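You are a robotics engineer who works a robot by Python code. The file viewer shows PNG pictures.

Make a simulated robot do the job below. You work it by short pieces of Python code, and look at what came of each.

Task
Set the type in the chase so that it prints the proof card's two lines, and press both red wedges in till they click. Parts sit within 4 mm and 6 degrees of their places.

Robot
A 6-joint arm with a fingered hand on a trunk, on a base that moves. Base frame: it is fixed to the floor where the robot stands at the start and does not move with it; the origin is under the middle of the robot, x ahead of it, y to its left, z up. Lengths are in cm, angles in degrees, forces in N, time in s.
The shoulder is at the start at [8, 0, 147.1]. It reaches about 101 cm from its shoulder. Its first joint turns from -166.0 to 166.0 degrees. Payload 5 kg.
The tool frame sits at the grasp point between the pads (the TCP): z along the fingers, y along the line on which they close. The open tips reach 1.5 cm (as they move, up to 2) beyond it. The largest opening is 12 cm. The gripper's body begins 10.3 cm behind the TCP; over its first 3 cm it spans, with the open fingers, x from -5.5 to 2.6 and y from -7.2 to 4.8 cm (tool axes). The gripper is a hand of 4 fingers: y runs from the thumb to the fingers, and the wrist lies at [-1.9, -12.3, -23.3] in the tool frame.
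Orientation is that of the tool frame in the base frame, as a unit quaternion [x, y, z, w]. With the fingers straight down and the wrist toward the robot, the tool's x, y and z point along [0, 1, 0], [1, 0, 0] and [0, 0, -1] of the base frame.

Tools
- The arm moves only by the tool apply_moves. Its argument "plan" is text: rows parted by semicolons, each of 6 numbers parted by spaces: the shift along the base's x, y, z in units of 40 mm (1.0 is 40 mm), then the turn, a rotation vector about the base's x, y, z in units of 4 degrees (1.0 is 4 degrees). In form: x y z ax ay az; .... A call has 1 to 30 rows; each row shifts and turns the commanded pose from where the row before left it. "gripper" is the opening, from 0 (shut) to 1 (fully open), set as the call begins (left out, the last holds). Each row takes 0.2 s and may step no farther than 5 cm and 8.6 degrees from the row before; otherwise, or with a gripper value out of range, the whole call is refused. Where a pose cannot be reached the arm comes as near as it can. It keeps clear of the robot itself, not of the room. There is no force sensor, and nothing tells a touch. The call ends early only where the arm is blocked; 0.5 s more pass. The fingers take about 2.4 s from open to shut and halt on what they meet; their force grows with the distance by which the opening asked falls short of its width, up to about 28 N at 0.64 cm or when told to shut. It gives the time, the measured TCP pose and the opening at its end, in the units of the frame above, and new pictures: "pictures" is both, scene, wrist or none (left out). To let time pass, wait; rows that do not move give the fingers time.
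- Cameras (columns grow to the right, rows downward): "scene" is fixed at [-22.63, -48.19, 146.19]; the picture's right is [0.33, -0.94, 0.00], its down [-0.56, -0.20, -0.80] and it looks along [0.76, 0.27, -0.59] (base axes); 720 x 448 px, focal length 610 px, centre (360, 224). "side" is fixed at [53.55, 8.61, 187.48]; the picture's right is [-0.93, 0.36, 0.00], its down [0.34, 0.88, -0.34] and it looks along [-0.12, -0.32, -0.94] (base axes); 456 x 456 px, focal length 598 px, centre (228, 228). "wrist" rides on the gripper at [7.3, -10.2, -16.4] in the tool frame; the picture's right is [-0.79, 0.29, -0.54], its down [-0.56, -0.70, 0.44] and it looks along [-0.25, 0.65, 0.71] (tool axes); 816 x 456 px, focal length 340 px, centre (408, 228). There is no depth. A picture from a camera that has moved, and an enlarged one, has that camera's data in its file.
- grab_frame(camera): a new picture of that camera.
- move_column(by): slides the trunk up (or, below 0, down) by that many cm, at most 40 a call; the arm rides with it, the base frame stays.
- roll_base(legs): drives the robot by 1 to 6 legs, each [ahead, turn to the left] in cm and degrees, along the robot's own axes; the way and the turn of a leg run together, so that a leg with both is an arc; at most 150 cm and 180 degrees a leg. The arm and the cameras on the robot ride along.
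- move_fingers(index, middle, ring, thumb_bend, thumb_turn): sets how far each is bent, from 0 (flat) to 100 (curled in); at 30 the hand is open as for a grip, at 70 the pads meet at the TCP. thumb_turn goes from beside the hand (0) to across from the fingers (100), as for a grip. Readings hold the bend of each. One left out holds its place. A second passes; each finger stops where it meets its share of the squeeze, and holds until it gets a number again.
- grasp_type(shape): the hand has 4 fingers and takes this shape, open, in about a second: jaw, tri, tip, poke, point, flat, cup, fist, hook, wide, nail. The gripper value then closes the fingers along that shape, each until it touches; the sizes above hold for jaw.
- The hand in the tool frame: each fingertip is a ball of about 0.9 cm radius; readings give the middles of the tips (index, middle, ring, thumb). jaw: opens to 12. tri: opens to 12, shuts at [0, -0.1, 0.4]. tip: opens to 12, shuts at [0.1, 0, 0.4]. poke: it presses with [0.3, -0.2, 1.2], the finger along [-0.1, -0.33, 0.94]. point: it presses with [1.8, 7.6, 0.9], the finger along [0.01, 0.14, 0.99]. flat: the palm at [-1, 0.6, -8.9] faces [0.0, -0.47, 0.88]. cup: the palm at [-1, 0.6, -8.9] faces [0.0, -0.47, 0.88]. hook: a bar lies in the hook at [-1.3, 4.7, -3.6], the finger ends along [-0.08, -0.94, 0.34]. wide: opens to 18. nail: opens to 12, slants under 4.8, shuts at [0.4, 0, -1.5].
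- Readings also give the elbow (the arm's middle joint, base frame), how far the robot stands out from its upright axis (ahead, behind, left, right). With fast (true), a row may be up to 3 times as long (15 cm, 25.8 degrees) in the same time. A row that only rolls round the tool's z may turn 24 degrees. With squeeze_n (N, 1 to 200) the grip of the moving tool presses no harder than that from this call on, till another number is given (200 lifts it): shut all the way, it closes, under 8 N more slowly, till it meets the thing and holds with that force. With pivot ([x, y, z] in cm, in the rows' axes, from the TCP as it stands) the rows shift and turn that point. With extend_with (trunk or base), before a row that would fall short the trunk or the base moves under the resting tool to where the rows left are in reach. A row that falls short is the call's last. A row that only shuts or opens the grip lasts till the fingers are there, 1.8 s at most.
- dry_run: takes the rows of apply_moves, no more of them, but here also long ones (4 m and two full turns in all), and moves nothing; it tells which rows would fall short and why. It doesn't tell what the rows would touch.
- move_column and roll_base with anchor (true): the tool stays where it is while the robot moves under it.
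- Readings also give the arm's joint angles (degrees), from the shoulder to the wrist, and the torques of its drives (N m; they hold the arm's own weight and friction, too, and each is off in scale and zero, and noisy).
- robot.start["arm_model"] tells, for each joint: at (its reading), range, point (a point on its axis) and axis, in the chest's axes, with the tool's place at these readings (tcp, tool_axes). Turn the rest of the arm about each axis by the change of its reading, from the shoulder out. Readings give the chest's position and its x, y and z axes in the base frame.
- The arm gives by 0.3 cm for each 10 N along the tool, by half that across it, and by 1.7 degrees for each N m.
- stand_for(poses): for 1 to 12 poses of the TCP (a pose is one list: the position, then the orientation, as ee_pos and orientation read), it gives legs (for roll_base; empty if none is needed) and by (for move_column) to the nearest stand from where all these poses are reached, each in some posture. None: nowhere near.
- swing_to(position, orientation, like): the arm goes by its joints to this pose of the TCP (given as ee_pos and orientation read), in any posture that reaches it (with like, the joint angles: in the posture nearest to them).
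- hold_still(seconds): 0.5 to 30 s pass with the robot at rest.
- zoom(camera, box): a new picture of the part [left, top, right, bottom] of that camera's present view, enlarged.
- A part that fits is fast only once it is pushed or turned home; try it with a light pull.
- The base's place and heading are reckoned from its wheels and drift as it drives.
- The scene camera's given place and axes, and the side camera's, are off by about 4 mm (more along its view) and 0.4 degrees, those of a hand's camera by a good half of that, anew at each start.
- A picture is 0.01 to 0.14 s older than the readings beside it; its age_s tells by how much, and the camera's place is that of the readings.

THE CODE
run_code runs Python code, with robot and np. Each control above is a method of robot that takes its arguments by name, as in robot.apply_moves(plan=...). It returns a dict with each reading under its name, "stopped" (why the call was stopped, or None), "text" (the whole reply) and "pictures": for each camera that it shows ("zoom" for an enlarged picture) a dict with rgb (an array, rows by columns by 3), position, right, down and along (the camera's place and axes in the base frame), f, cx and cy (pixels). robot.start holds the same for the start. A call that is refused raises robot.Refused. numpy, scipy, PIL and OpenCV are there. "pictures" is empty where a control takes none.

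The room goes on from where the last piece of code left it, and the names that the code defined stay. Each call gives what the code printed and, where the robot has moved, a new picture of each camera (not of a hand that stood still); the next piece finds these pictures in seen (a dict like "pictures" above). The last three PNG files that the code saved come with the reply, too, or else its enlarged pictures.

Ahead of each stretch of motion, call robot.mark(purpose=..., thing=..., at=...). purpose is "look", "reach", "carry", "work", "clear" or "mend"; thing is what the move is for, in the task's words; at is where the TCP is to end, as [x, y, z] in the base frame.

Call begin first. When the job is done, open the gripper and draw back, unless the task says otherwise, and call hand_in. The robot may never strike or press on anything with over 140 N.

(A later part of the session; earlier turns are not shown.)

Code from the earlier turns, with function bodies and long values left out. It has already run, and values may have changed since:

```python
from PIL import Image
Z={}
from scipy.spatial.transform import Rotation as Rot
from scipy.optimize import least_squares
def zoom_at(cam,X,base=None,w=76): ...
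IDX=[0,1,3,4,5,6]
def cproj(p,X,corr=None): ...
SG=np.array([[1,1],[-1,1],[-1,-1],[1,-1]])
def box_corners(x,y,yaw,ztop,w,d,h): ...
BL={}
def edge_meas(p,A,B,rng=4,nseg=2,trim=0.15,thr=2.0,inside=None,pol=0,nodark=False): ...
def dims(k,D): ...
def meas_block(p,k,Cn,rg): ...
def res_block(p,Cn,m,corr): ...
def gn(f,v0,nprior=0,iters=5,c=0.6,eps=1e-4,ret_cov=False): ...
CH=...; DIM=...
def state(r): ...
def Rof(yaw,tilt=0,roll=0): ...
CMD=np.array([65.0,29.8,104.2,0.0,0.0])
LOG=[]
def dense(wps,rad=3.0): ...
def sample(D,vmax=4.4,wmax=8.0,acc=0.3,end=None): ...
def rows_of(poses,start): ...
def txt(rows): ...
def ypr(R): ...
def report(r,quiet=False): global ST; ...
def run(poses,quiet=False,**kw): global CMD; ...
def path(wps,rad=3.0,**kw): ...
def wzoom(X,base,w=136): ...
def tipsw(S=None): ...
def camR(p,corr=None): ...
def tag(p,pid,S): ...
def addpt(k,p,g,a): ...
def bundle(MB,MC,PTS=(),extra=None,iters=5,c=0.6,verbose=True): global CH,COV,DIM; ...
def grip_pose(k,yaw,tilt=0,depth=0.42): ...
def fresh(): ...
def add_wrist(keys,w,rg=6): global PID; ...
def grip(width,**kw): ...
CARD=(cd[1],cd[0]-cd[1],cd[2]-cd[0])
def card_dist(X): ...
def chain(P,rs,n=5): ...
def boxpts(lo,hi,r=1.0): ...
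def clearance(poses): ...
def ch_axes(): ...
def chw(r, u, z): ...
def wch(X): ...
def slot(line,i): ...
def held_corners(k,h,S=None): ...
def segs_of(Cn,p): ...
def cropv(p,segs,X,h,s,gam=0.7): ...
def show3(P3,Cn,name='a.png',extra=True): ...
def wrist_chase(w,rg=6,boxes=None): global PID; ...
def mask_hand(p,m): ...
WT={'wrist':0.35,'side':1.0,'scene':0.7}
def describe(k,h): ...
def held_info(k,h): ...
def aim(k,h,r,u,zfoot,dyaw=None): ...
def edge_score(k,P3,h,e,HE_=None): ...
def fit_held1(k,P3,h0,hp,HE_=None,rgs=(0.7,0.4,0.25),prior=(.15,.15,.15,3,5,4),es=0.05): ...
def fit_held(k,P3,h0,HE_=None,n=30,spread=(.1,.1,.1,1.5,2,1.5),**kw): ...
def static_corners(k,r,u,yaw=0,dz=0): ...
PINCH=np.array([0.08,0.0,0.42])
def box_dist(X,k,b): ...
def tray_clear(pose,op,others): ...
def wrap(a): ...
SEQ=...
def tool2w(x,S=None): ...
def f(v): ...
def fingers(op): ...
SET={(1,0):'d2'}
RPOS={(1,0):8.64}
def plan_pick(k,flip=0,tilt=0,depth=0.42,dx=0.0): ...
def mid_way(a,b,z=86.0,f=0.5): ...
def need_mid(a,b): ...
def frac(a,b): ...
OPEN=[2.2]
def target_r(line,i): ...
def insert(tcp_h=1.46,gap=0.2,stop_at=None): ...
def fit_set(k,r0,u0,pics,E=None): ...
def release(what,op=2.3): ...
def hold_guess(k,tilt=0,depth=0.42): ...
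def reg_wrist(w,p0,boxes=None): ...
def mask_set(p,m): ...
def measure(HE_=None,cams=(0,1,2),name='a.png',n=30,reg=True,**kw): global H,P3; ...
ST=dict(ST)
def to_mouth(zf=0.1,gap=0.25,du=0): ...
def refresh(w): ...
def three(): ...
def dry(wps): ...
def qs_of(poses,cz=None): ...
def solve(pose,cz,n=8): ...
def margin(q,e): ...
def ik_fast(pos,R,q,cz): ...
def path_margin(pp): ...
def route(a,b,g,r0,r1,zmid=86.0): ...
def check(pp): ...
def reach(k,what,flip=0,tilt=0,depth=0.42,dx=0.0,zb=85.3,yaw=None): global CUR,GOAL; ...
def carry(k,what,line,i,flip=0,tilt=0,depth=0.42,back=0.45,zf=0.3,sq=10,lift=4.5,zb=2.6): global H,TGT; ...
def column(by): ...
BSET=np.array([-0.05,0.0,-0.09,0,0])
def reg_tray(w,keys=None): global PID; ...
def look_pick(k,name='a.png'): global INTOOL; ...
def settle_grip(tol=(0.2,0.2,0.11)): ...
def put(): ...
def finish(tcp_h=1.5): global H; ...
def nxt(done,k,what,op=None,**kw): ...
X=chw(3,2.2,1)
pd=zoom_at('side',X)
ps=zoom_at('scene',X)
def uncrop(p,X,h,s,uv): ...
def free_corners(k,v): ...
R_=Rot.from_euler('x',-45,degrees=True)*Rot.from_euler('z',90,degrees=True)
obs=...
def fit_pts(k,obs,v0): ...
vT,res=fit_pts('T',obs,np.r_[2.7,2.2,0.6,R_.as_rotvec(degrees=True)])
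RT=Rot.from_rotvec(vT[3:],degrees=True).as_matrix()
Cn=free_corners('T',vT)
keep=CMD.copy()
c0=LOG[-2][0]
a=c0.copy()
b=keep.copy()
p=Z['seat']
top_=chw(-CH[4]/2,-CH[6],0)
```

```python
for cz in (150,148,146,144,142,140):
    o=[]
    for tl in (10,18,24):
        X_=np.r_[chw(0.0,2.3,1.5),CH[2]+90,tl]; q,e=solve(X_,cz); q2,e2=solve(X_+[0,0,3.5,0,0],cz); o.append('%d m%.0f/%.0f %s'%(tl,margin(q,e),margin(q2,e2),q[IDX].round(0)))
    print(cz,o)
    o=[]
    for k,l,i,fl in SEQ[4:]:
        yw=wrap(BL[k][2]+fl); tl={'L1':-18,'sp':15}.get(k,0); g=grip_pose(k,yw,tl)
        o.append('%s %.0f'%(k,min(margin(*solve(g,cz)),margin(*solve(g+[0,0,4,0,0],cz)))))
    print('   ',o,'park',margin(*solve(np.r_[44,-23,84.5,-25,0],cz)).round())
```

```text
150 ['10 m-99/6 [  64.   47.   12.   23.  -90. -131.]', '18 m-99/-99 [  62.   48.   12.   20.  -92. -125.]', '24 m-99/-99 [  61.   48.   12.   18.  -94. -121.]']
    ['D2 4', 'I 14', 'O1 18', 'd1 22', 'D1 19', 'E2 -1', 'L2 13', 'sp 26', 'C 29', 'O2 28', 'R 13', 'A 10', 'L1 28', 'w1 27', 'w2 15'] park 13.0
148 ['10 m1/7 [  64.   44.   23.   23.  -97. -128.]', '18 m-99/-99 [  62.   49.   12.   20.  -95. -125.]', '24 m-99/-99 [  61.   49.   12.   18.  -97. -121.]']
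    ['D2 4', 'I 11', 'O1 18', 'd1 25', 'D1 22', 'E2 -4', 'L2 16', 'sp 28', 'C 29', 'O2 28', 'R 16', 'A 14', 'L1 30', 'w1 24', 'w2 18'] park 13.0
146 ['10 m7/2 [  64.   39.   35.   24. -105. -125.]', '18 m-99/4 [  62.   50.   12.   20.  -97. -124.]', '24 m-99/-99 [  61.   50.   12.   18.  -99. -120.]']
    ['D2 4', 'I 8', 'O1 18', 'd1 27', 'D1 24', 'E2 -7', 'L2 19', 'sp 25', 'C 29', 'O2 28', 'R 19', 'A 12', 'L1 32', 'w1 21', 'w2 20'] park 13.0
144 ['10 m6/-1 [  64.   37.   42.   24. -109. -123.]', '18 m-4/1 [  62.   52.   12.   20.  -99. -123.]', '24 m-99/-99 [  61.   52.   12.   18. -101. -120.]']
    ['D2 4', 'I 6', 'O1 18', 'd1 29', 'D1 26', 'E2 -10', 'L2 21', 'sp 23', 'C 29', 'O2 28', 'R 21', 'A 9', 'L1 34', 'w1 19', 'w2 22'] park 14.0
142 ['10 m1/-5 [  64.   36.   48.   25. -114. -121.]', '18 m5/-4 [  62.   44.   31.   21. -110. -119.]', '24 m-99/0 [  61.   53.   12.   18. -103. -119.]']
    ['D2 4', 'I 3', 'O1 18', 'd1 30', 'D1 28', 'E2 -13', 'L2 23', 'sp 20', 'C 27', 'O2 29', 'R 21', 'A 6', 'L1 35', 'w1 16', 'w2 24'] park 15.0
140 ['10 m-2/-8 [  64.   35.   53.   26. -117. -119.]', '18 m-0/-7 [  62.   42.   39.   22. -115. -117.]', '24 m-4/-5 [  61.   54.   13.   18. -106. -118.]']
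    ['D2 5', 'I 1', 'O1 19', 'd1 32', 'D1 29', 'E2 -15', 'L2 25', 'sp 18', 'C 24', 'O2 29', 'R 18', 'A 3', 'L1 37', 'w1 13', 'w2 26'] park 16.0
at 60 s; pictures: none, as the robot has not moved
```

```python
for cz in (151.5,150.5):
  for r_ in (-3,-5,-6.5):
    o=[]
    for tl in (10,16,22):
        X_=np.r_[chw(r_,2.6,1.6),CH[2]+90,tl]; q,e=solve(X_,cz); q2,e2=solve(X_+[0,0,3,0,0],cz); o.append('%d m%.0f/%.0f %s card %.1f'%(tl,margin(q,e),margin(q2,e2),q[IDX].round(0),clearance(X_)[0]))
    print(cz,r_,o)
```

```text
151.5 -3 ['10 m-99/7 [  61.   46.   12.   24.  -88. -130.] card 7.4', '16 m-99/-99 [  60.   46.   12.   22.  -90. -125.] card 6.8', '22 m-99/-99 [  59.   47.   12.   20.  -92. -121.] card 5.8']
151.5 -5 ['10 m2/10 [  60.   40.   24.   25.  -93. -126.] card 7.3', '16 m-99/1 [  58.   46.   12.   23.  -90. -124.] card 6.8', '22 m-99/-99 [  57.   46.   12.   21.  -92. -120.] card 5.7']
151.5 -6.5 ['10 m6/11 [  58.   36.   31.   26.  -96. -123.] card 7.3', '16 m-99/5 [  57.   45.   12.   23.  -90. -123.] card 6.7', '22 m-99/-99 [  56.   46.   12.   22.  -92. -119.] card 5.7']
150.5 -3 ['10 m-1/9 [  61.   43.   19.   24.  -92. -128.] card 7.4', '16 m-99/-4 [  60.   47.   12.   22.  -91. -125.] card 6.8', '22 m-99/-99 [  59.   47.   12.   20.  -93. -121.] card 5.8']
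150.5 -5 ['10 m6/10 [  60.   37.   31.   25.  -97. -124.] card 7.3', '16 m-99/5 [  58.   46.   12.   23.  -91. -124.] card 6.8', '22 m-99/-99 [  57.   47.   12.   21.  -93. -120.] card 5.7']
150.5 -6.5 ['10 m8/9 [  58.   34.   36.   26.  -99. -122.] card 7.3', '16 m-99/7 [  57.   46.   12.   23.  -91. -123.] card 6.7', '22 m-99/-99 [  56.   46.   12.   22.  -93. -119.] card 5.7']
at 60 s; pictures: none, as the robot has not moved
```

```python
TABLE=CH[3]-1.80
INTOOL=(np.array([0.12,-0.21,0.01]),np.array([0.12,-0.03,0.01])); settle_grip((0.1,0.1,0.1))
def lift(dz,steps=(0.12,0.38,0.75,1.0)):
    run([CMD+np.array([0,0,dz*s,0,0]) for s in steps])
H=hold_guess('U',10,0.42); foot=H[:3]+Rot.from_rotvec(H[3:],degrees=True).apply([0,0,DIM[3]])
PARK=np.array([44.5,-23.0,TABLE]); g=np.r_[PARK+[0,0,0.35]-Rof(-22,10)@foot,-22,10]-BSET
a=CMD+[0,0,2.7,0,0]; a2=CMD+[0,-0.5,4.8,-45,0]; b=g+[0,0,5.5,0,0]
pp=sample(dense([a,a2,b,g],[3,2.0])); pp=np.vstack([pp[:-1],pp[-2]+(pp[-1]-pp[-2])*0.75,pp[-1]])
print(path_margin(np.vstack([a,pp])).round(0)); check(np.vstack([a,pp]))
grip(0,squeeze_n=10); OPEN[0]=0; print(ST['tips'][[0,3]])
assert 1.0<ST['w']<1.7
robot.mark(purpose='mend',thing='type: U, stood by the chase while the T is reseated',at=list(g[:3]))
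lift(2.7); run(pp)
w,*P3=three()
H=fit_held('U',P3,H,n=24); Cn=held_corners('U',H); print('foot above table',(Cn[4:,2]-TABLE).round(2))
Image.fromarray(np.hstack([cropv(p,segs_of(Cn,p),Cn.mean(0),hh,s) for p,hh,s in zip(P3,(200,75,100),(1.2,3.2,2.4))])).save('a.png')
```

```text
t 60.0 pos [45.33 -4.75 80.96] err [-0.04 -0.15 -0.12] yaw err -0.23 tilt 10.29 roll 0.03 w 2.45 chest z 155.88 stopped None
[ 3.  3.  3.  3.  3.  3.  3.  4.  5.  6.  8. 10. 12. 14. 16. 19. 22. 25.
 28. 31. 32. 33. 30. 27. 24. 21. 22. 24. 25. 25.]
30 rows; card clearance 5.4; every row is in reach
t 61.1 pos [45.29 -4.75 80.93] err [-0.08 -0.15 -0.15] yaw err -0.23 tilt 10.29 roll 0.03 w 1.5 chest z 155.88 stopped None
[[ 0.28  1.29  0.42]
 [ 0.03 -1.72  0.33]]
t 62.4 pos [45.13 -4.75 83.75] err [-0.24 -0.15 -0.03] yaw err -0.23 tilt 10.29 roll 0.03 w 1.33 chest z 155.88 stopped None
t 68.6 pos [ 44.41 -23.29  80.74] err [-0.05 -0.19 -0.05] yaw err 0.31 tilt 9.90 roll 0.08 w 1.33 chest z 155.79 stopped None
settled by [-0.03  0.06  0.06]
score 0.80, agree 9/24, med res 0.23 n 38, wrist offset [0.   0.01 0.02]
foot above table [0.42 0.4  0.4  0.42]
at 69 s; pictures: scene, wrist, side, a.png
```

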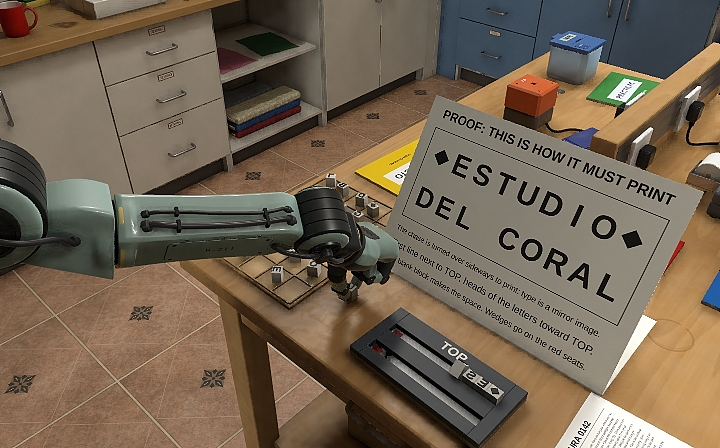

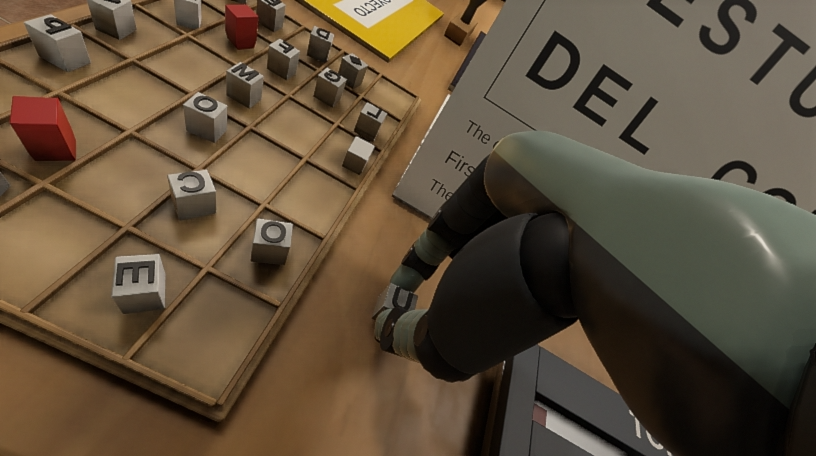

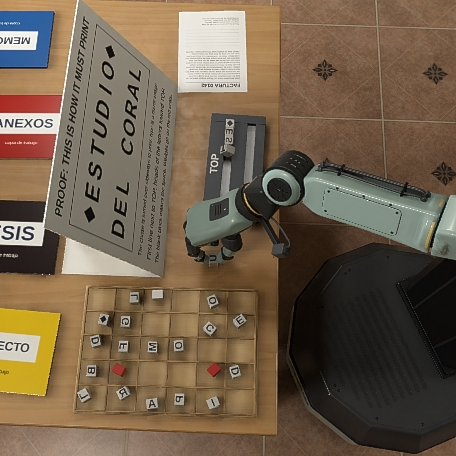

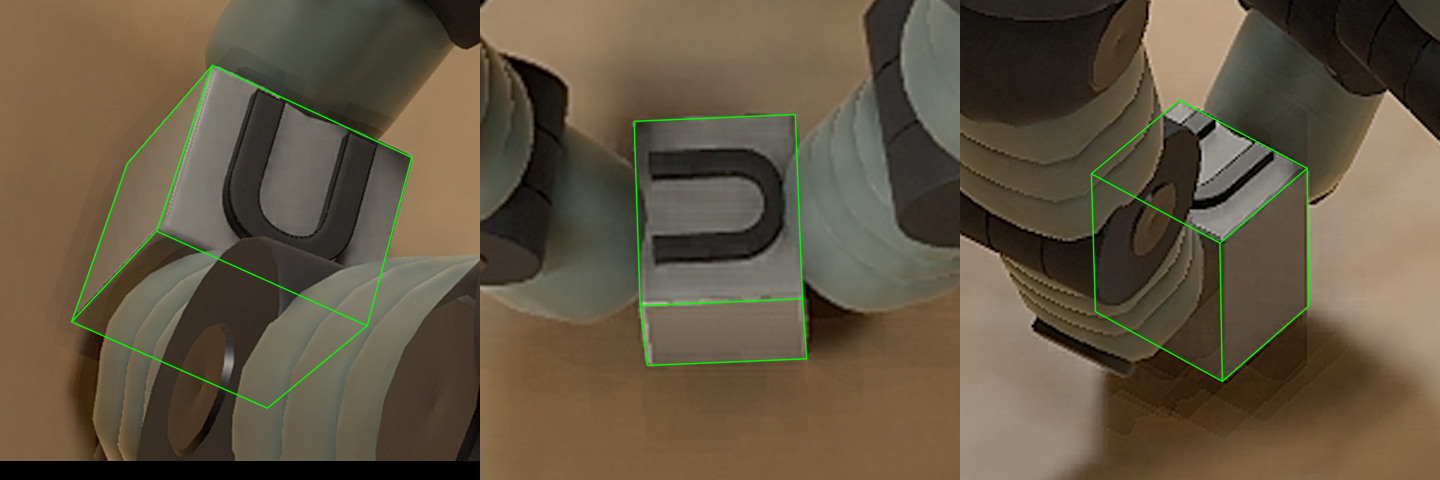

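```python
run([CMD-[0,0,0.28,0,0],CMD-[0,0,0.40,0,0]])
robot.mark(purpose='clear',thing='type: U',at=list(CMD[:3]+[0,0,3]))
grip(3.6); OPEN[0]=3.6
lift(3.0)
# where the U stands
c=Cn[:4].mean(0); Ustart=np.array([c[0],c[1],-22.0])
def fit_standing(k,b,zfloor,pics):
    v=np.r_[b,zfloor]; w_,d_,h_=dims(k,DIM)
    cs=lambda v:box_corners(v[0],v[1],v[2],v[3]+h_,w_,d_,h_); v0=v.copy()
    for rg in (5,3,2):
        M=[(p,meas_block(p,k,cs(v),rg*(2.5 if p['cam']=='wrist' else 1))) for p in pics]
        v,r=gn(lambda v:np.r_[np.concatenate([res_block(p,cs(v),m,None)*WT[p['cam']] for p,m in M]),(v-v0)/[.3,.3,3,.15]*0.5],v,4,6)
    return v,cs(v),np.median(abs(r))
gT=np.r_[chw(2.82,2.29,1.48)-Rof(CH[2])@[0.1,0,0],CH[2],0]-BSET
b=gT+[0,0,5.3+1.6,0,0]
pp=path([CMD+[0,0,2.5,0,0],b],3); check(pp)
robot.mark(purpose='mend',thing='type: T, tipped on the channel',at=list(gT[:3]))
run(pp); column(-5.3)
Xu=np.r_[Ustart[:2],TABLE+1]; pics=[zoom_at('side',Xu),zoom_at('scene',Xu)]
vU,CU,e=fit_standing('U',Ustart,TABLE,pics); print('U',vU.round(2),e)
w,*P3=three(); reg_wrist(w,P3[0]); print('TCP',wch(ST['pos']).round(2))
Cn=free_corners('T',vT)
Image.fromarray(np.hstack([cropv(p,segs_of(CU,p),Xu,75,2.4) for p in pics])).save('b.png')
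Image.fromarray(np.hstack([cropv(p,segs_of(Cn,p),Cn.mean(0),hh,s) for p,hh,s in zip(P3,(200,133,160),(1.2,1.805,1.5))])).save('a.png')
```

```text
t 69.2 pos [ 44.39 -23.25  80.27] err [-0.07 -0.15 -0.12] yaw err 0.31 tilt 9.90 roll 0.08 w 1.33 chest z 155.79 stopped None
t 70.9 pos [ 44.38 -23.24  80.32] err [-0.08 -0.14 -0.07] yaw err 0.31 tilt 9.90 roll 0.08 w 3.69 chest z 155.79 stopped None
t 72.1 pos [ 44.29 -23.23  83.24] err [-0.17 -0.13 -0.15] yaw err 0.31 tilt 9.90 roll 0.08 w 3.7 chest z 155.79 stopped None
9 rows; card clearance 7.2; every row is in reach
t 74.1 pos [ 33.46 -43.38  88.39] err [-0.21 -0.21 -0.12] yaw err -0.04 tilt -0.03 roll -0.26 w 3.7 chest z 155.79 stopped None
t 75.3 pos [ 33.46 -43.31  83.11] err [-0.21 -0.14 -0.1 ] yaw err -0.04 tilt -0.12 roll -0.19 w 3.7 chest z 150.58 stopped None
trunk moved -5.21
U [ 44.25 -23.03 -17.41  78.26] 0.15864399653994776
settled by [0.13 0.04 0.01]
pose fix [-0.01 -0.04  0.04 -0.   -0.05 -0.04] n 58 med 0.21
TCP [3.07 2.32 3.12]
at 75 s; pictures: scene, wrist, side, b.png, a.png
```

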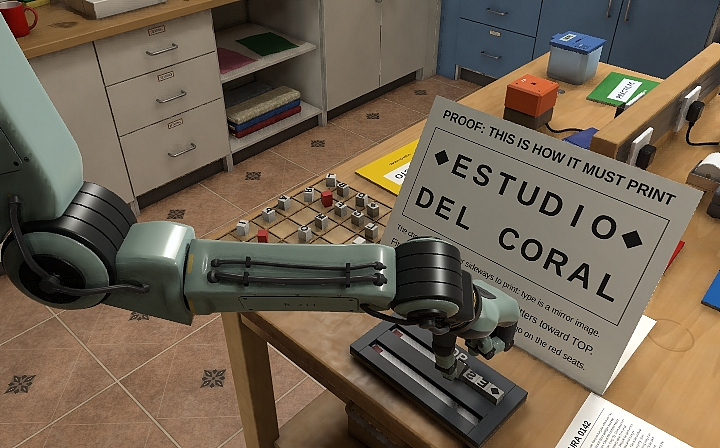

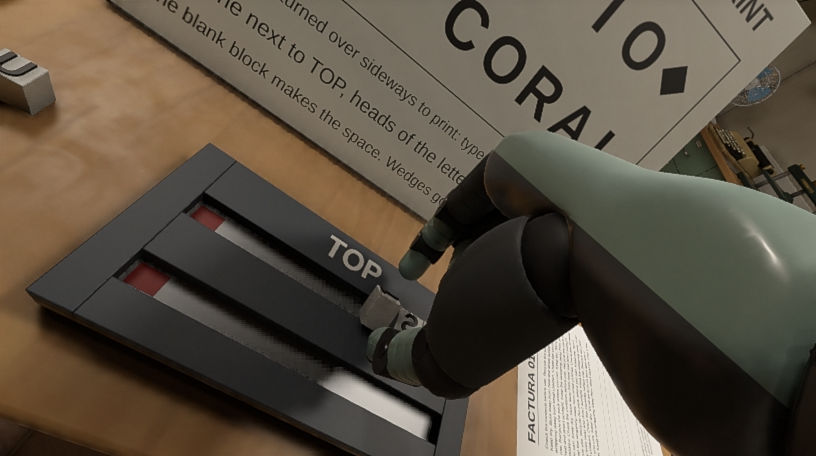

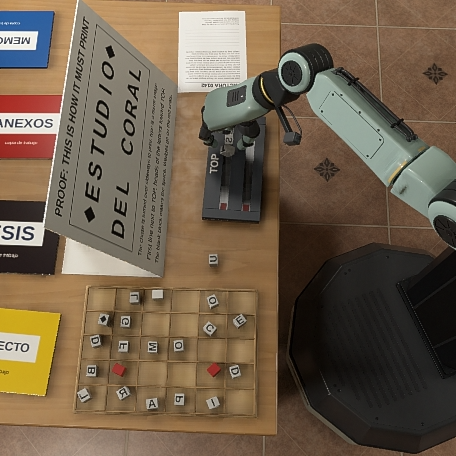

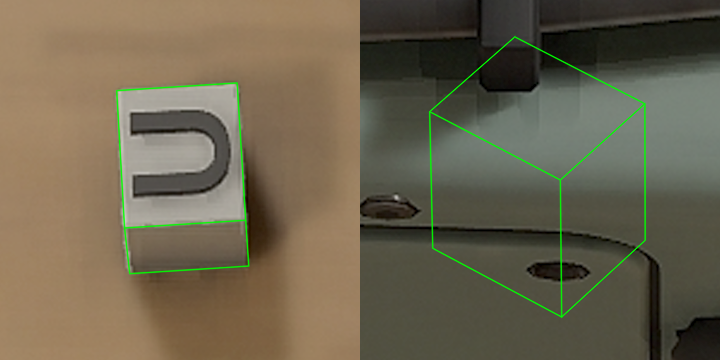

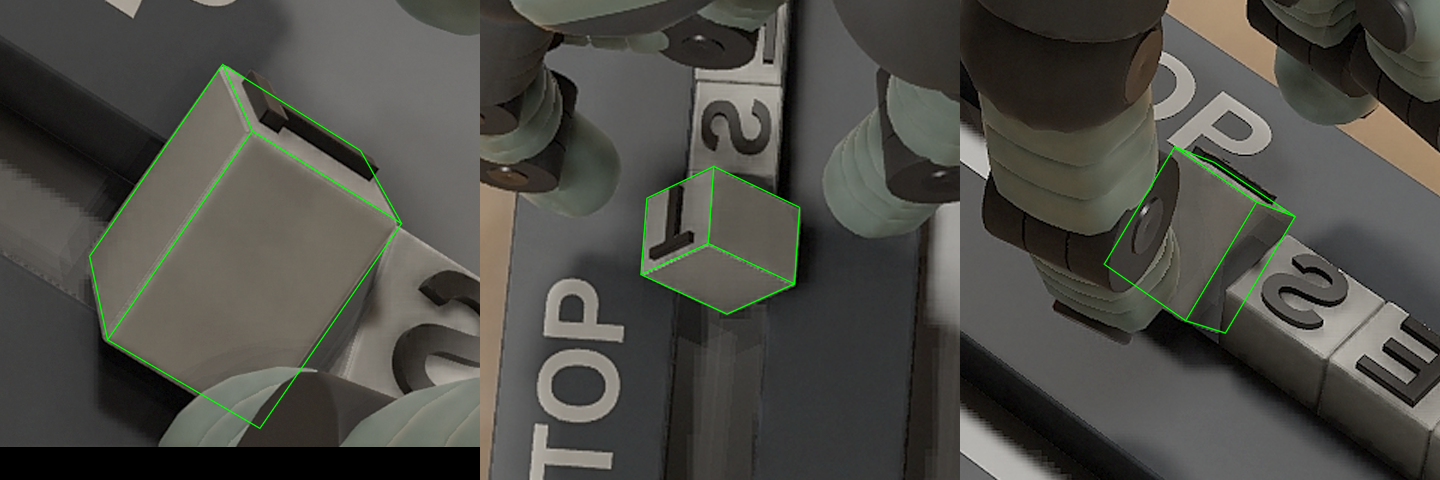

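```python
def to_tcp(r,u,z):
    g=CMD.copy(); g[:3]+=chw(r,u,z)-ST['pos']; return g
g=to_tcp(2.92,2.31,1.46); run([CMD+(g-CMD)*s for s in (0.2,0.55,0.88,1)])
grip(0,squeeze_n=4); OPEN[0]=0; print(ST['tips'][[0,3]])
w,*P3=three(); reg_wrist(w,P3[0]); print('TCP',wch(ST['pos']).round(2))
Image.fromarray(np.hstack([cropv(p,segs_of(Cn,p),Cn.mean(0),hh,s) for p,hh,s in zip(P3,(200,133,160),(1.2,1.805,1.5))])).save('a.png')
```

```text
t 76.5 pos [ 33.53 -43.33  81.54] err [-0.2  -0.3  -0.02] yaw err -0.04 tilt -0.09 roll -0.35 w 3.71 chest z 150.58 stopped None
t 77.8 pos [ 33.66 -43.23  81.64] err [-0.07 -0.2   0.08] yaw err -0.04 tilt 0.01 roll -0.41 w 1.86 chest z 150.58 stopped None
[[ 0.09  1.98  0.64]
 [-0.04 -2.03  0.25]]
pose fix [ 0.08  0.04  0.03 -0.02 -0.03  0.09] n 54 med 0.20
TCP [2.93 2.39 1.66]
at 78 s; pictures: scene, wrist, side, a.png
```

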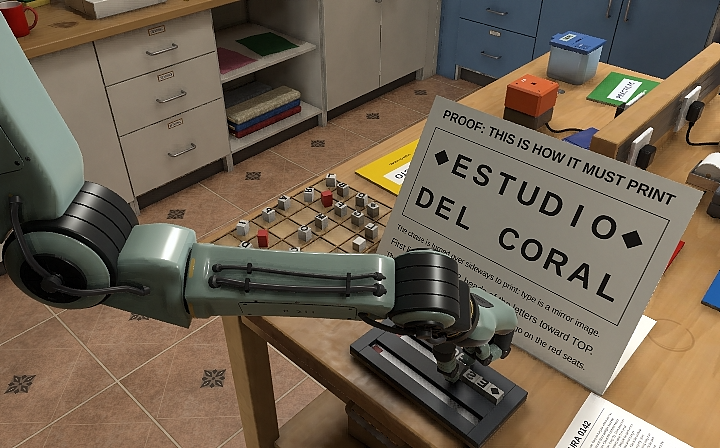

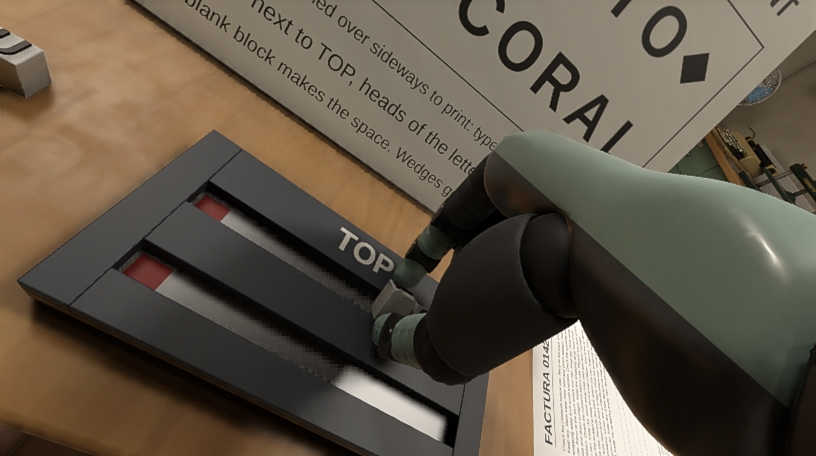

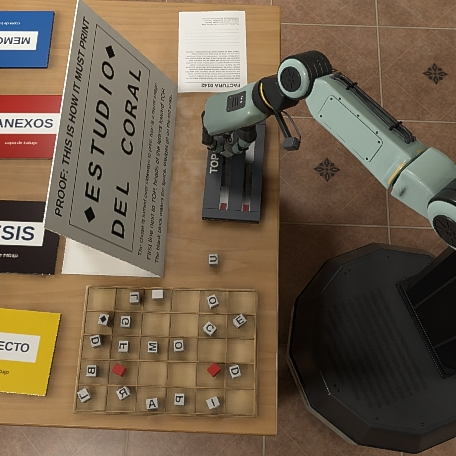

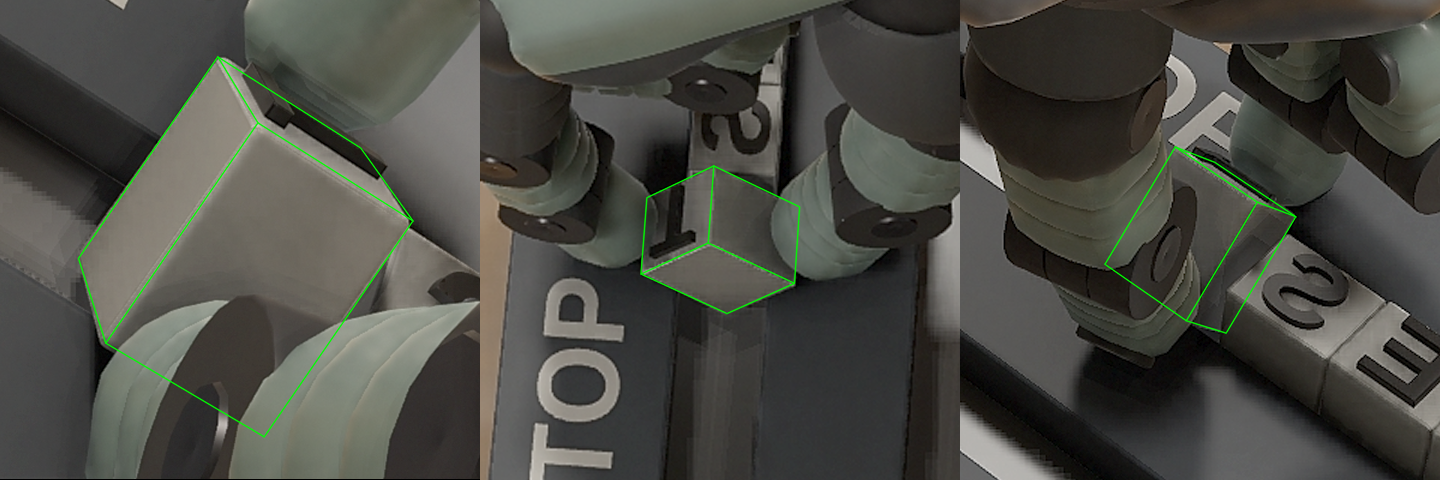

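```python
rt,up=ch_axes()
def along(d,dz=0,du=0): return CMD+np.r_[d*rt+du*up+[0,0,dz],0,0]
run([along(-0.15,0.06),along(-0.5,0.1),along(-1.1,0.1),along(-1.7,0.1),along(-2.0,0.1)]); print(ST['tips'][[0,3]])
w,*P3=three(); reg_wrist(w,P3[0]); print('TCP',wch(ST['pos']).round(2))
v=vT.copy(); v[0]-=2.0; Cn=free_corners('T',v)
Image.fromarray(np.hstack([cropv(p,segs_of(Cn,p),Cn.mean(0),hh,s) for p,hh,s in zip(P3,(200,133,160),(1.2,1.805,1.5))])).save('a.png')
```

```text
t 79.2 pos [ 34.51 -41.48  81.77] err [-0.08 -0.26  0.11] yaw err -0.04 tilt -0.28 roll -0.23 w 1.66 chest z 150.58 stopped None
[[ 0.09  1.98  0.64]
 [-0.02 -1.91  0.35]]
settled by [ 0.22 -0.04  0.05]
pose fix [-0.16  0.01 -0.03 -0.05 -0.04  0.06] n 47 med 0.20
TCP [1.02 2.43 1.75]
at 79 s; pictures: scene, wrist, side, a.png
```

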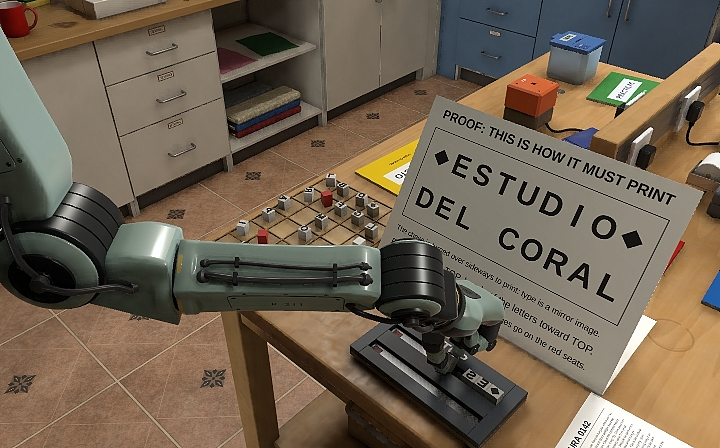

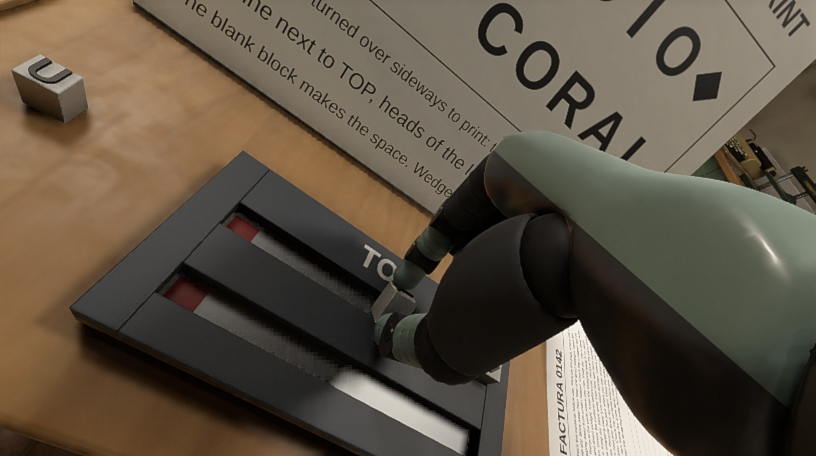

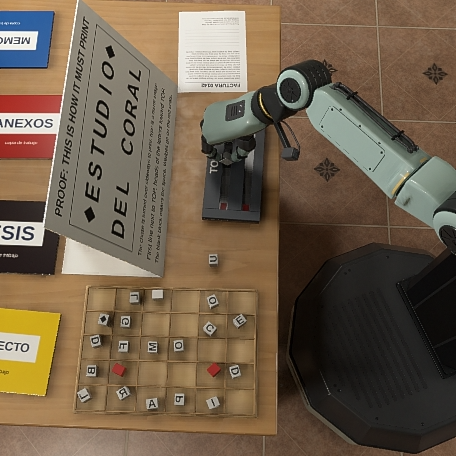

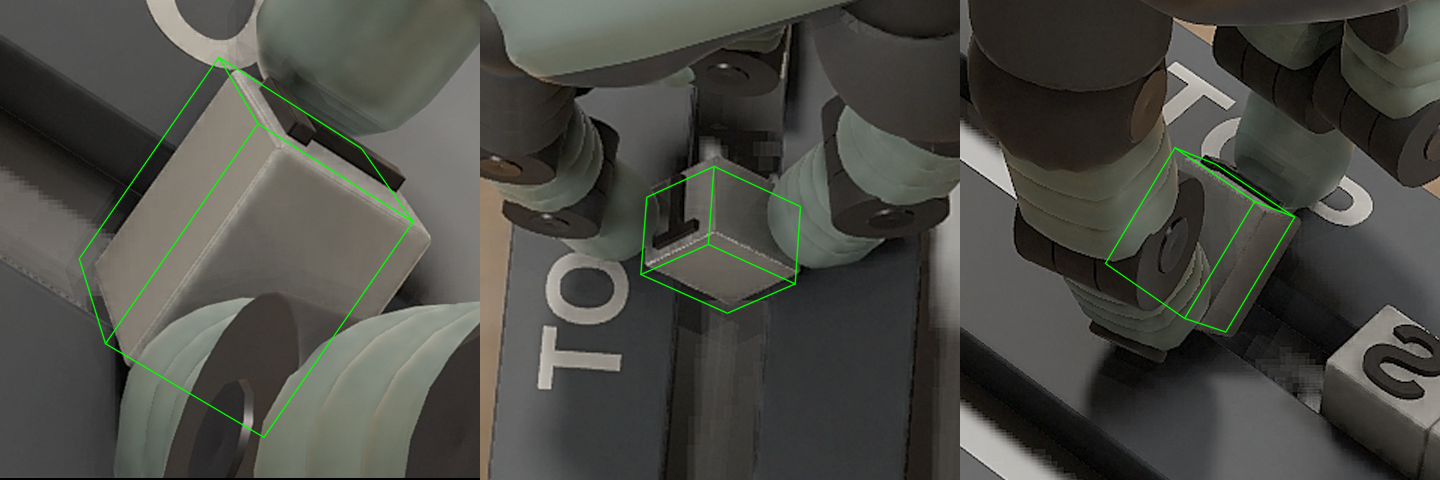

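```python
run([along(-d,-0.08) for d in (0.3,1.1,2.2,3.4,4.6,5.7,6.5,6.9,7.0)]); print(ST['tips'][[0,3]])
grip(3.4); OPEN[0]=3.4
lift(2.6)
w,*P3=three()
v=vT.copy(); v[0]-=8.8; Cn=free_corners('T',v); X=Cn.mean(0); P3[0]=wzoom(X,w)
Image.fromarray(np.hstack([cropv(p,segs_of(Cn,p),X,hh,s) for p,hh,s in zip(P3,(200,133,160),(1.2,1.805,1.5))])).save('a.png')
```

```text
t 81.2 pos [ 37.45 -35.28  81.71] err [-0.16 -0.37  0.13] yaw err -0.04 tilt -0.15 roll -0.45 w 1.76 chest z 150.58 stopped None
[[ 0.09  1.98  0.64]
 [ 0.04 -1.91  0.29]]
t 82.7 pos [ 37.36 -35.04  81.49] err [-0.25 -0.13 -0.09] yaw err 0.06 tilt -0.06 roll -0.10 w 3.9 chest z 150.58 stopped None
t 83.9 pos [ 37.33 -35.03  83.92] err [-0.28 -0.12 -0.26] yaw err 0.06 tilt -0.03 roll -0.25 w 3.71 chest z 150.58 stopped None
settled by [ 0.04 -0.04  0.26]
at 84 s; pictures: scene, wrist, side, a.png
```

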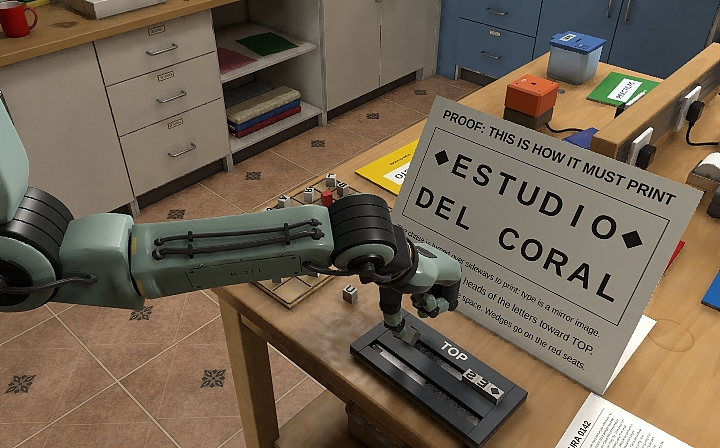

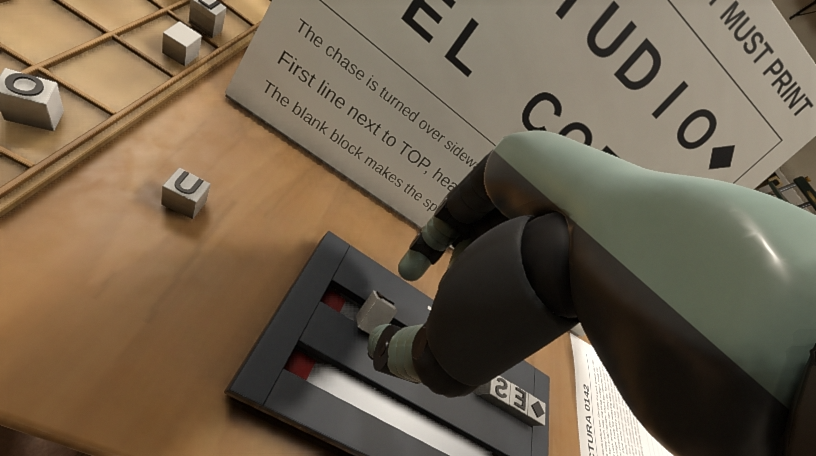

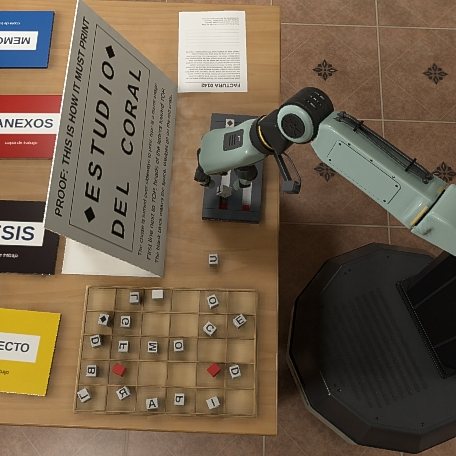

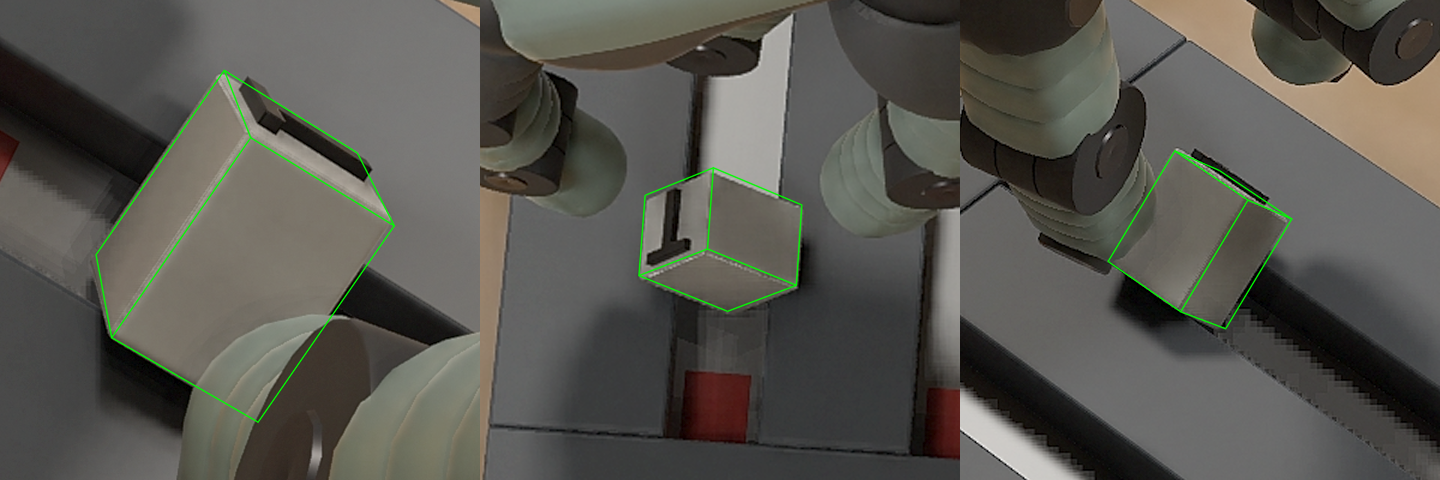

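```python
def fit_free(k,v0,pics):
    v=np.array(v0,float)
    def edges(Cn,p):
        c=Cn.mean(0); F=[(0,1,2,3),(4,5,6,7),(0,1,5,4),(1,2,6,5),(2,3,7,6),(3,0,4,7)]; E=set()
        for f in F:
            m=Cn[list(f)].mean(0); n=(m-c)/np.linalg.norm(m-c); d=camR(p)[1]-m
            if n@d/np.linalg.norm(d)>0.15:
                for a in range(4): E.add(tuple(sorted((f[a],f[(a+1)%4]))))
        return E
    for rg in (3,2,1.5):
        Cn=free_corners(k,v); M=[]
        for p in pics:
            ms=[(i,j,s,uv[0],uv[1],n[0],n[1],min(1,g/8)) for i,j in edges(Cn,p) for s,uv,n,g in edge_meas(p,Cn[i],Cn[j],rg,2,0.12)]
            M.append((p,np.array(ms).reshape(-1,8)))
        v,r=gn(lambda v:np.r_[np.concatenate([res_block(p,free_corners(k,v),m,None) for p,m in M]),(v-v0)/[.2,.2,.2,3,3,3]*.5],v,6,6)
    return v
vT=fit_free('T',v,P3[1:]); RT=Rot.from_rotvec(vT[3:],degrees=True).as_matrix(); print(vT.round(2),RT.T.round(3))
TT=np.degrees(np.arctan2(RT[1,2],RT[2,2])); print('lean',TT)
def bias(n=5): return np.r_[np.mean([s['pos']-c[:3] for c,s in LOG[-n:]],0),0,0]
print([ (s['pos']-c[:3]).round(2) for c,s in LOG[-9:]])
BSET=np.array([-0.19,-0.17,-0.05,0,0])
gp=vT[:3]+RT[:,2]*(1.06-0.44)-RT[:,0]*0.14; print('grip point',gp.round(2))
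g=np.r_[chw(*gp)-Rof(CH[2]+90,10)@PINCH,CH[2]+90,10]; GOAL=g.copy(); g=g-BSET
b=g.copy(); b[2]=CMD[2]+0.3
pp=path([b,g],1.0); pp=np.vstack([pp[:-1],pp[-2]+(pp[-1]-pp[-2])*0.75,pp[-1]]); print(path_margin(pp).round(0)); check(pp); print((pp[:,2]-CH[3]).round(1),pp[:,3].round(0))
robot.mark(purpose='mend',thing='type: T, regrip by head and foot',at=list(g[:3]))
run(pp,gripper=2.6/12); OPEN[0]=2.6
w,*P3=three(); Cn=free_corners('T',vT)
print('grip point in tool',((chw(*gp)-ST['pos'])@ST['R']).round(2),ST['tips'][[0,3]])
Image.fromarray(np.hstack([cropv(p,segs_of(Cn,p),Cn.mean(0),hh,s) for p,hh,s in zip(P3,(200,133,160),(1.2,1.805,1.5))])).save('a.png')
```

```text
[ -6.05   2.26   0.61 -40.1   39.17  84.32] [[-0.008  0.634 -0.774]
 [-1.    -0.016 -0.003]
 [-0.015  0.773  0.634]]
lean 50.67453147788314
[array([-0.17, -0.13, -0.15]), array([-0.21, -0.21, -0.12]), array([-0.09, -0.15, -0.05]), array([-0.2 , -0.3 , -0.02]), array([-0.03, -0.19,  0.14]), array([-0.03, -0.29,  0.13]), array([-0.16, -0.37,  0.13]), array([-0.25, -0.13, -0.09]), array([-0.24, -0.16,  0.  ])]
grip point [-6.06  2.65  1.11]
[28. 31. 35. 34. 32. 30. 26. 22. 18. 15. 13. 11. 11.  8.  7.  7.]
16 rows; card clearance 7.0; every row is in reach
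[4.1 4.2 4.2 4.2 4.2 4.3 4.3 4.3 4.3 4.4 4.4 4.4 4.2 2.2 1.7 1.6] [-24. -20. -13.  -5.   2.  10.  18.  26.  34.  42.  50.  58.  64.  64.
  64.  64.]
t 87.4 pos [ 37.93 -35.21  81.56] err [-0.21 -0.09 -0.04] yaw err 0.24 tilt 10.16 roll -0.19 w 2.68 chest z 150.58 stopped None
grip point in tool [ 0.04 -0.13  0.48] [[ 0.13  2.25  0.54]
 [-0.01 -2.26  0.29]]
at 87 s; pictures: scene, wrist, side, a.png
```

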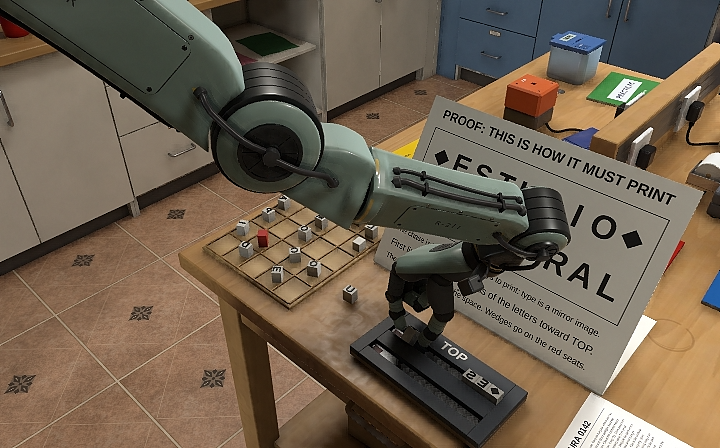

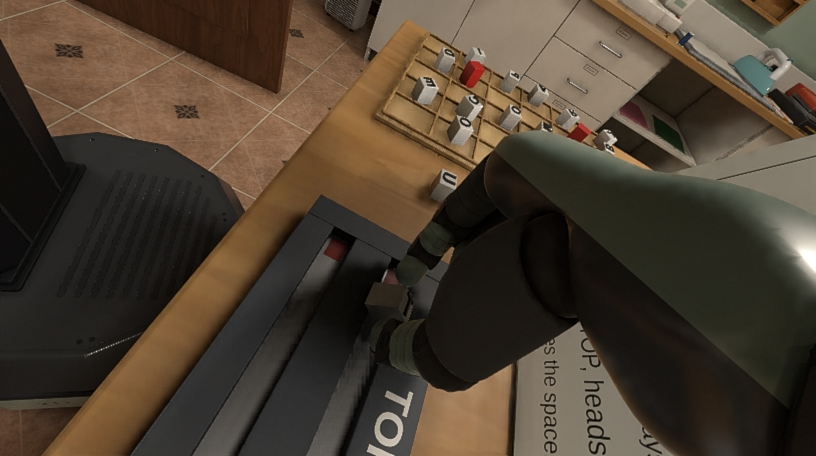

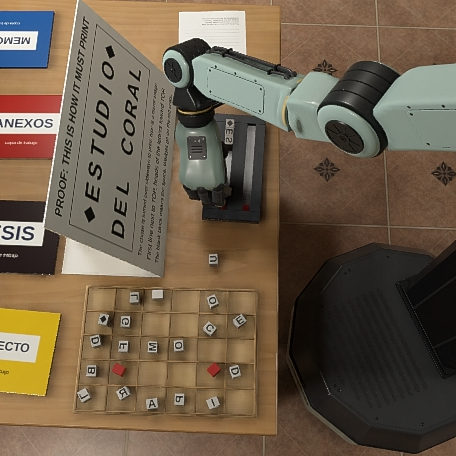

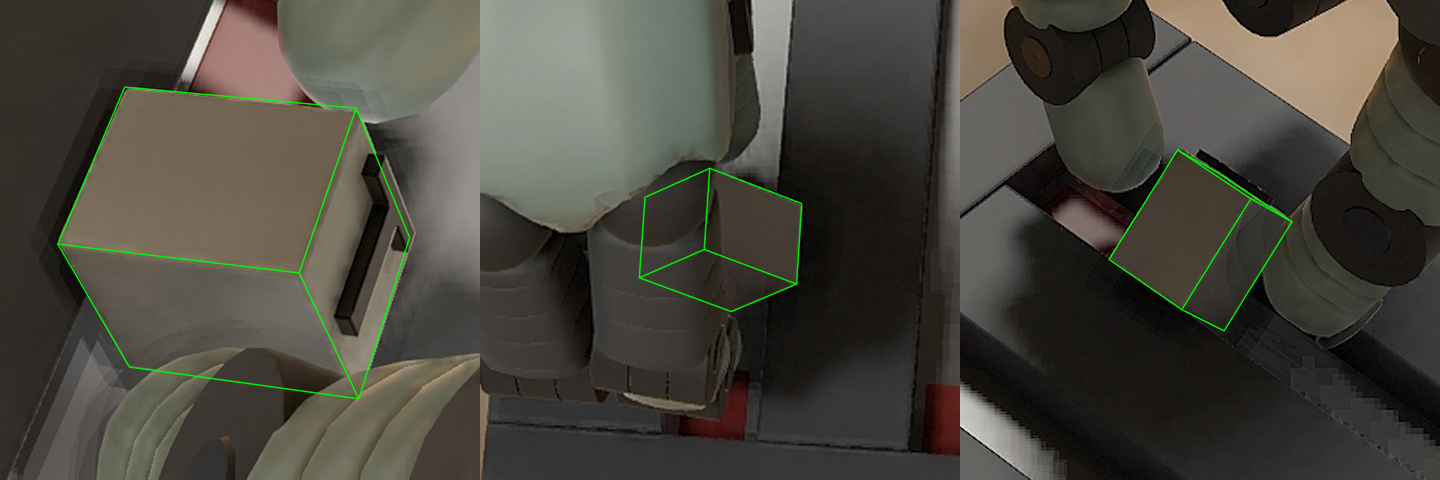

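```python
def h_from_corners(Cn):
    L=(Cn-ST['pos'])@ST['R']; x=L[1]-L[0]; y=L[1]-L[2]; z=L[4]-L[0]
    R=np.stack([x/np.linalg.norm(x),y/np.linalg.norm(y),z/np.linalg.norm(z)],1)
    return np.r_[L[:4].mean(0),Rot.from_matrix(R).as_rotvec(degrees=True)]
H=h_from_corners(Cn); H[1]=0.0; print(H.round(2))
del SET[(1,3)], RPOS[(1,3)]; TGT=('T',1,3,0)
tl=-H[4]; foot=H[:3]+Rot.from_rotvec(H[3:],degrees=True).apply([0,0,DIM[3]])
rr=target_r(1,3); g=np.r_[chw(rr-0.7,slot(1,3)[1],0.5)-Rof(CH[2],tl)@foot,CH[2],tl]-BSET
a=CMD+[0,0,2.0,0,0]; b=g+np.r_[-1.0*rt+[0,0,1.6],0,0]
pp=sample(dense([a,b,g],[1.0])); pp=np.vstack([pp[:-1],pp[-2]+(pp[-1]-pp[-2])*0.75,pp[-1]]); print(path_margin(np.vstack([a,pp])).round(0)); check(np.vstack([a,pp]))
L=(Cn-ST['pos'])@ST['R']; print('lowest point of T on the way',[round(float(((p[:3]+L@Rof(p[3],p[4]).T)[:,2]).min()-CH[3]),1) for p in pp])
grip(0,squeeze_n=10); OPEN[0]=0; print(ST['tips'][[0,3]]); assert 1.0<ST['w']<1.7
robot.mark(purpose='mend',thing='type: T, back into its place',at=list(chw(rr,2.2,1.5)))
lift(2.0); run(pp)
w,*P3=three(); Cn=held_corners('T',H); describe('T',H)
show3(P3,Cn)
```

```text
[-0.36  0.    0.23  0.58 40.52 -0.53]
[11. 12. 12. 14. 16. 20. 25. 30. 33. 35. 30. 24. 20. 17. 16. 17. 18. 19.
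 19.]
19 rows; card clearance 7.3; every row is in reach
lowest point of T on the way [1.2, 1.2, 1.2, 1.2, 1.3, 1.3, 1.4, 1.4, 1.5, 1.6, 1.7, 1.8, 1.9, 2.0, 2.1, 1.1, 0.7, 0.5]
t 88.9 pos [ 37.94 -35.22  81.53] err [-0.2  -0.1  -0.07] yaw err 0.15 tilt 9.99 roll 0.02 w 1.38 chest z 150.58 stopped None
[[ 0.19  1.28  0.48]
 [ 0.04 -1.75  0.39]]
t 90.0 pos [ 37.85 -35.28  83.46] err [-0.29 -0.16 -0.14] yaw err 0.15 tilt 9.99 roll 0.02 w 1.29 chest z 150.58 stopped None
t 94.1 pos [ 33.94 -41.95  82.63] err [-0.28  0.03 -0.03] yaw err 0.56 tilt -40.17 roll 0.08 w 1.23 chest z 150.58 stopped None
settled by [ 0.14 -0.12 -0.05]
h [-0.36  0.    0.23  0.58 40.52 -0.53] | top [2.16 2.23 2.59] foot [2.14 2.21 0.46] yaw 0.7 lean r 0.5 u 0.7
at 94 s; pictures: scene, wrist, side, a.png
```

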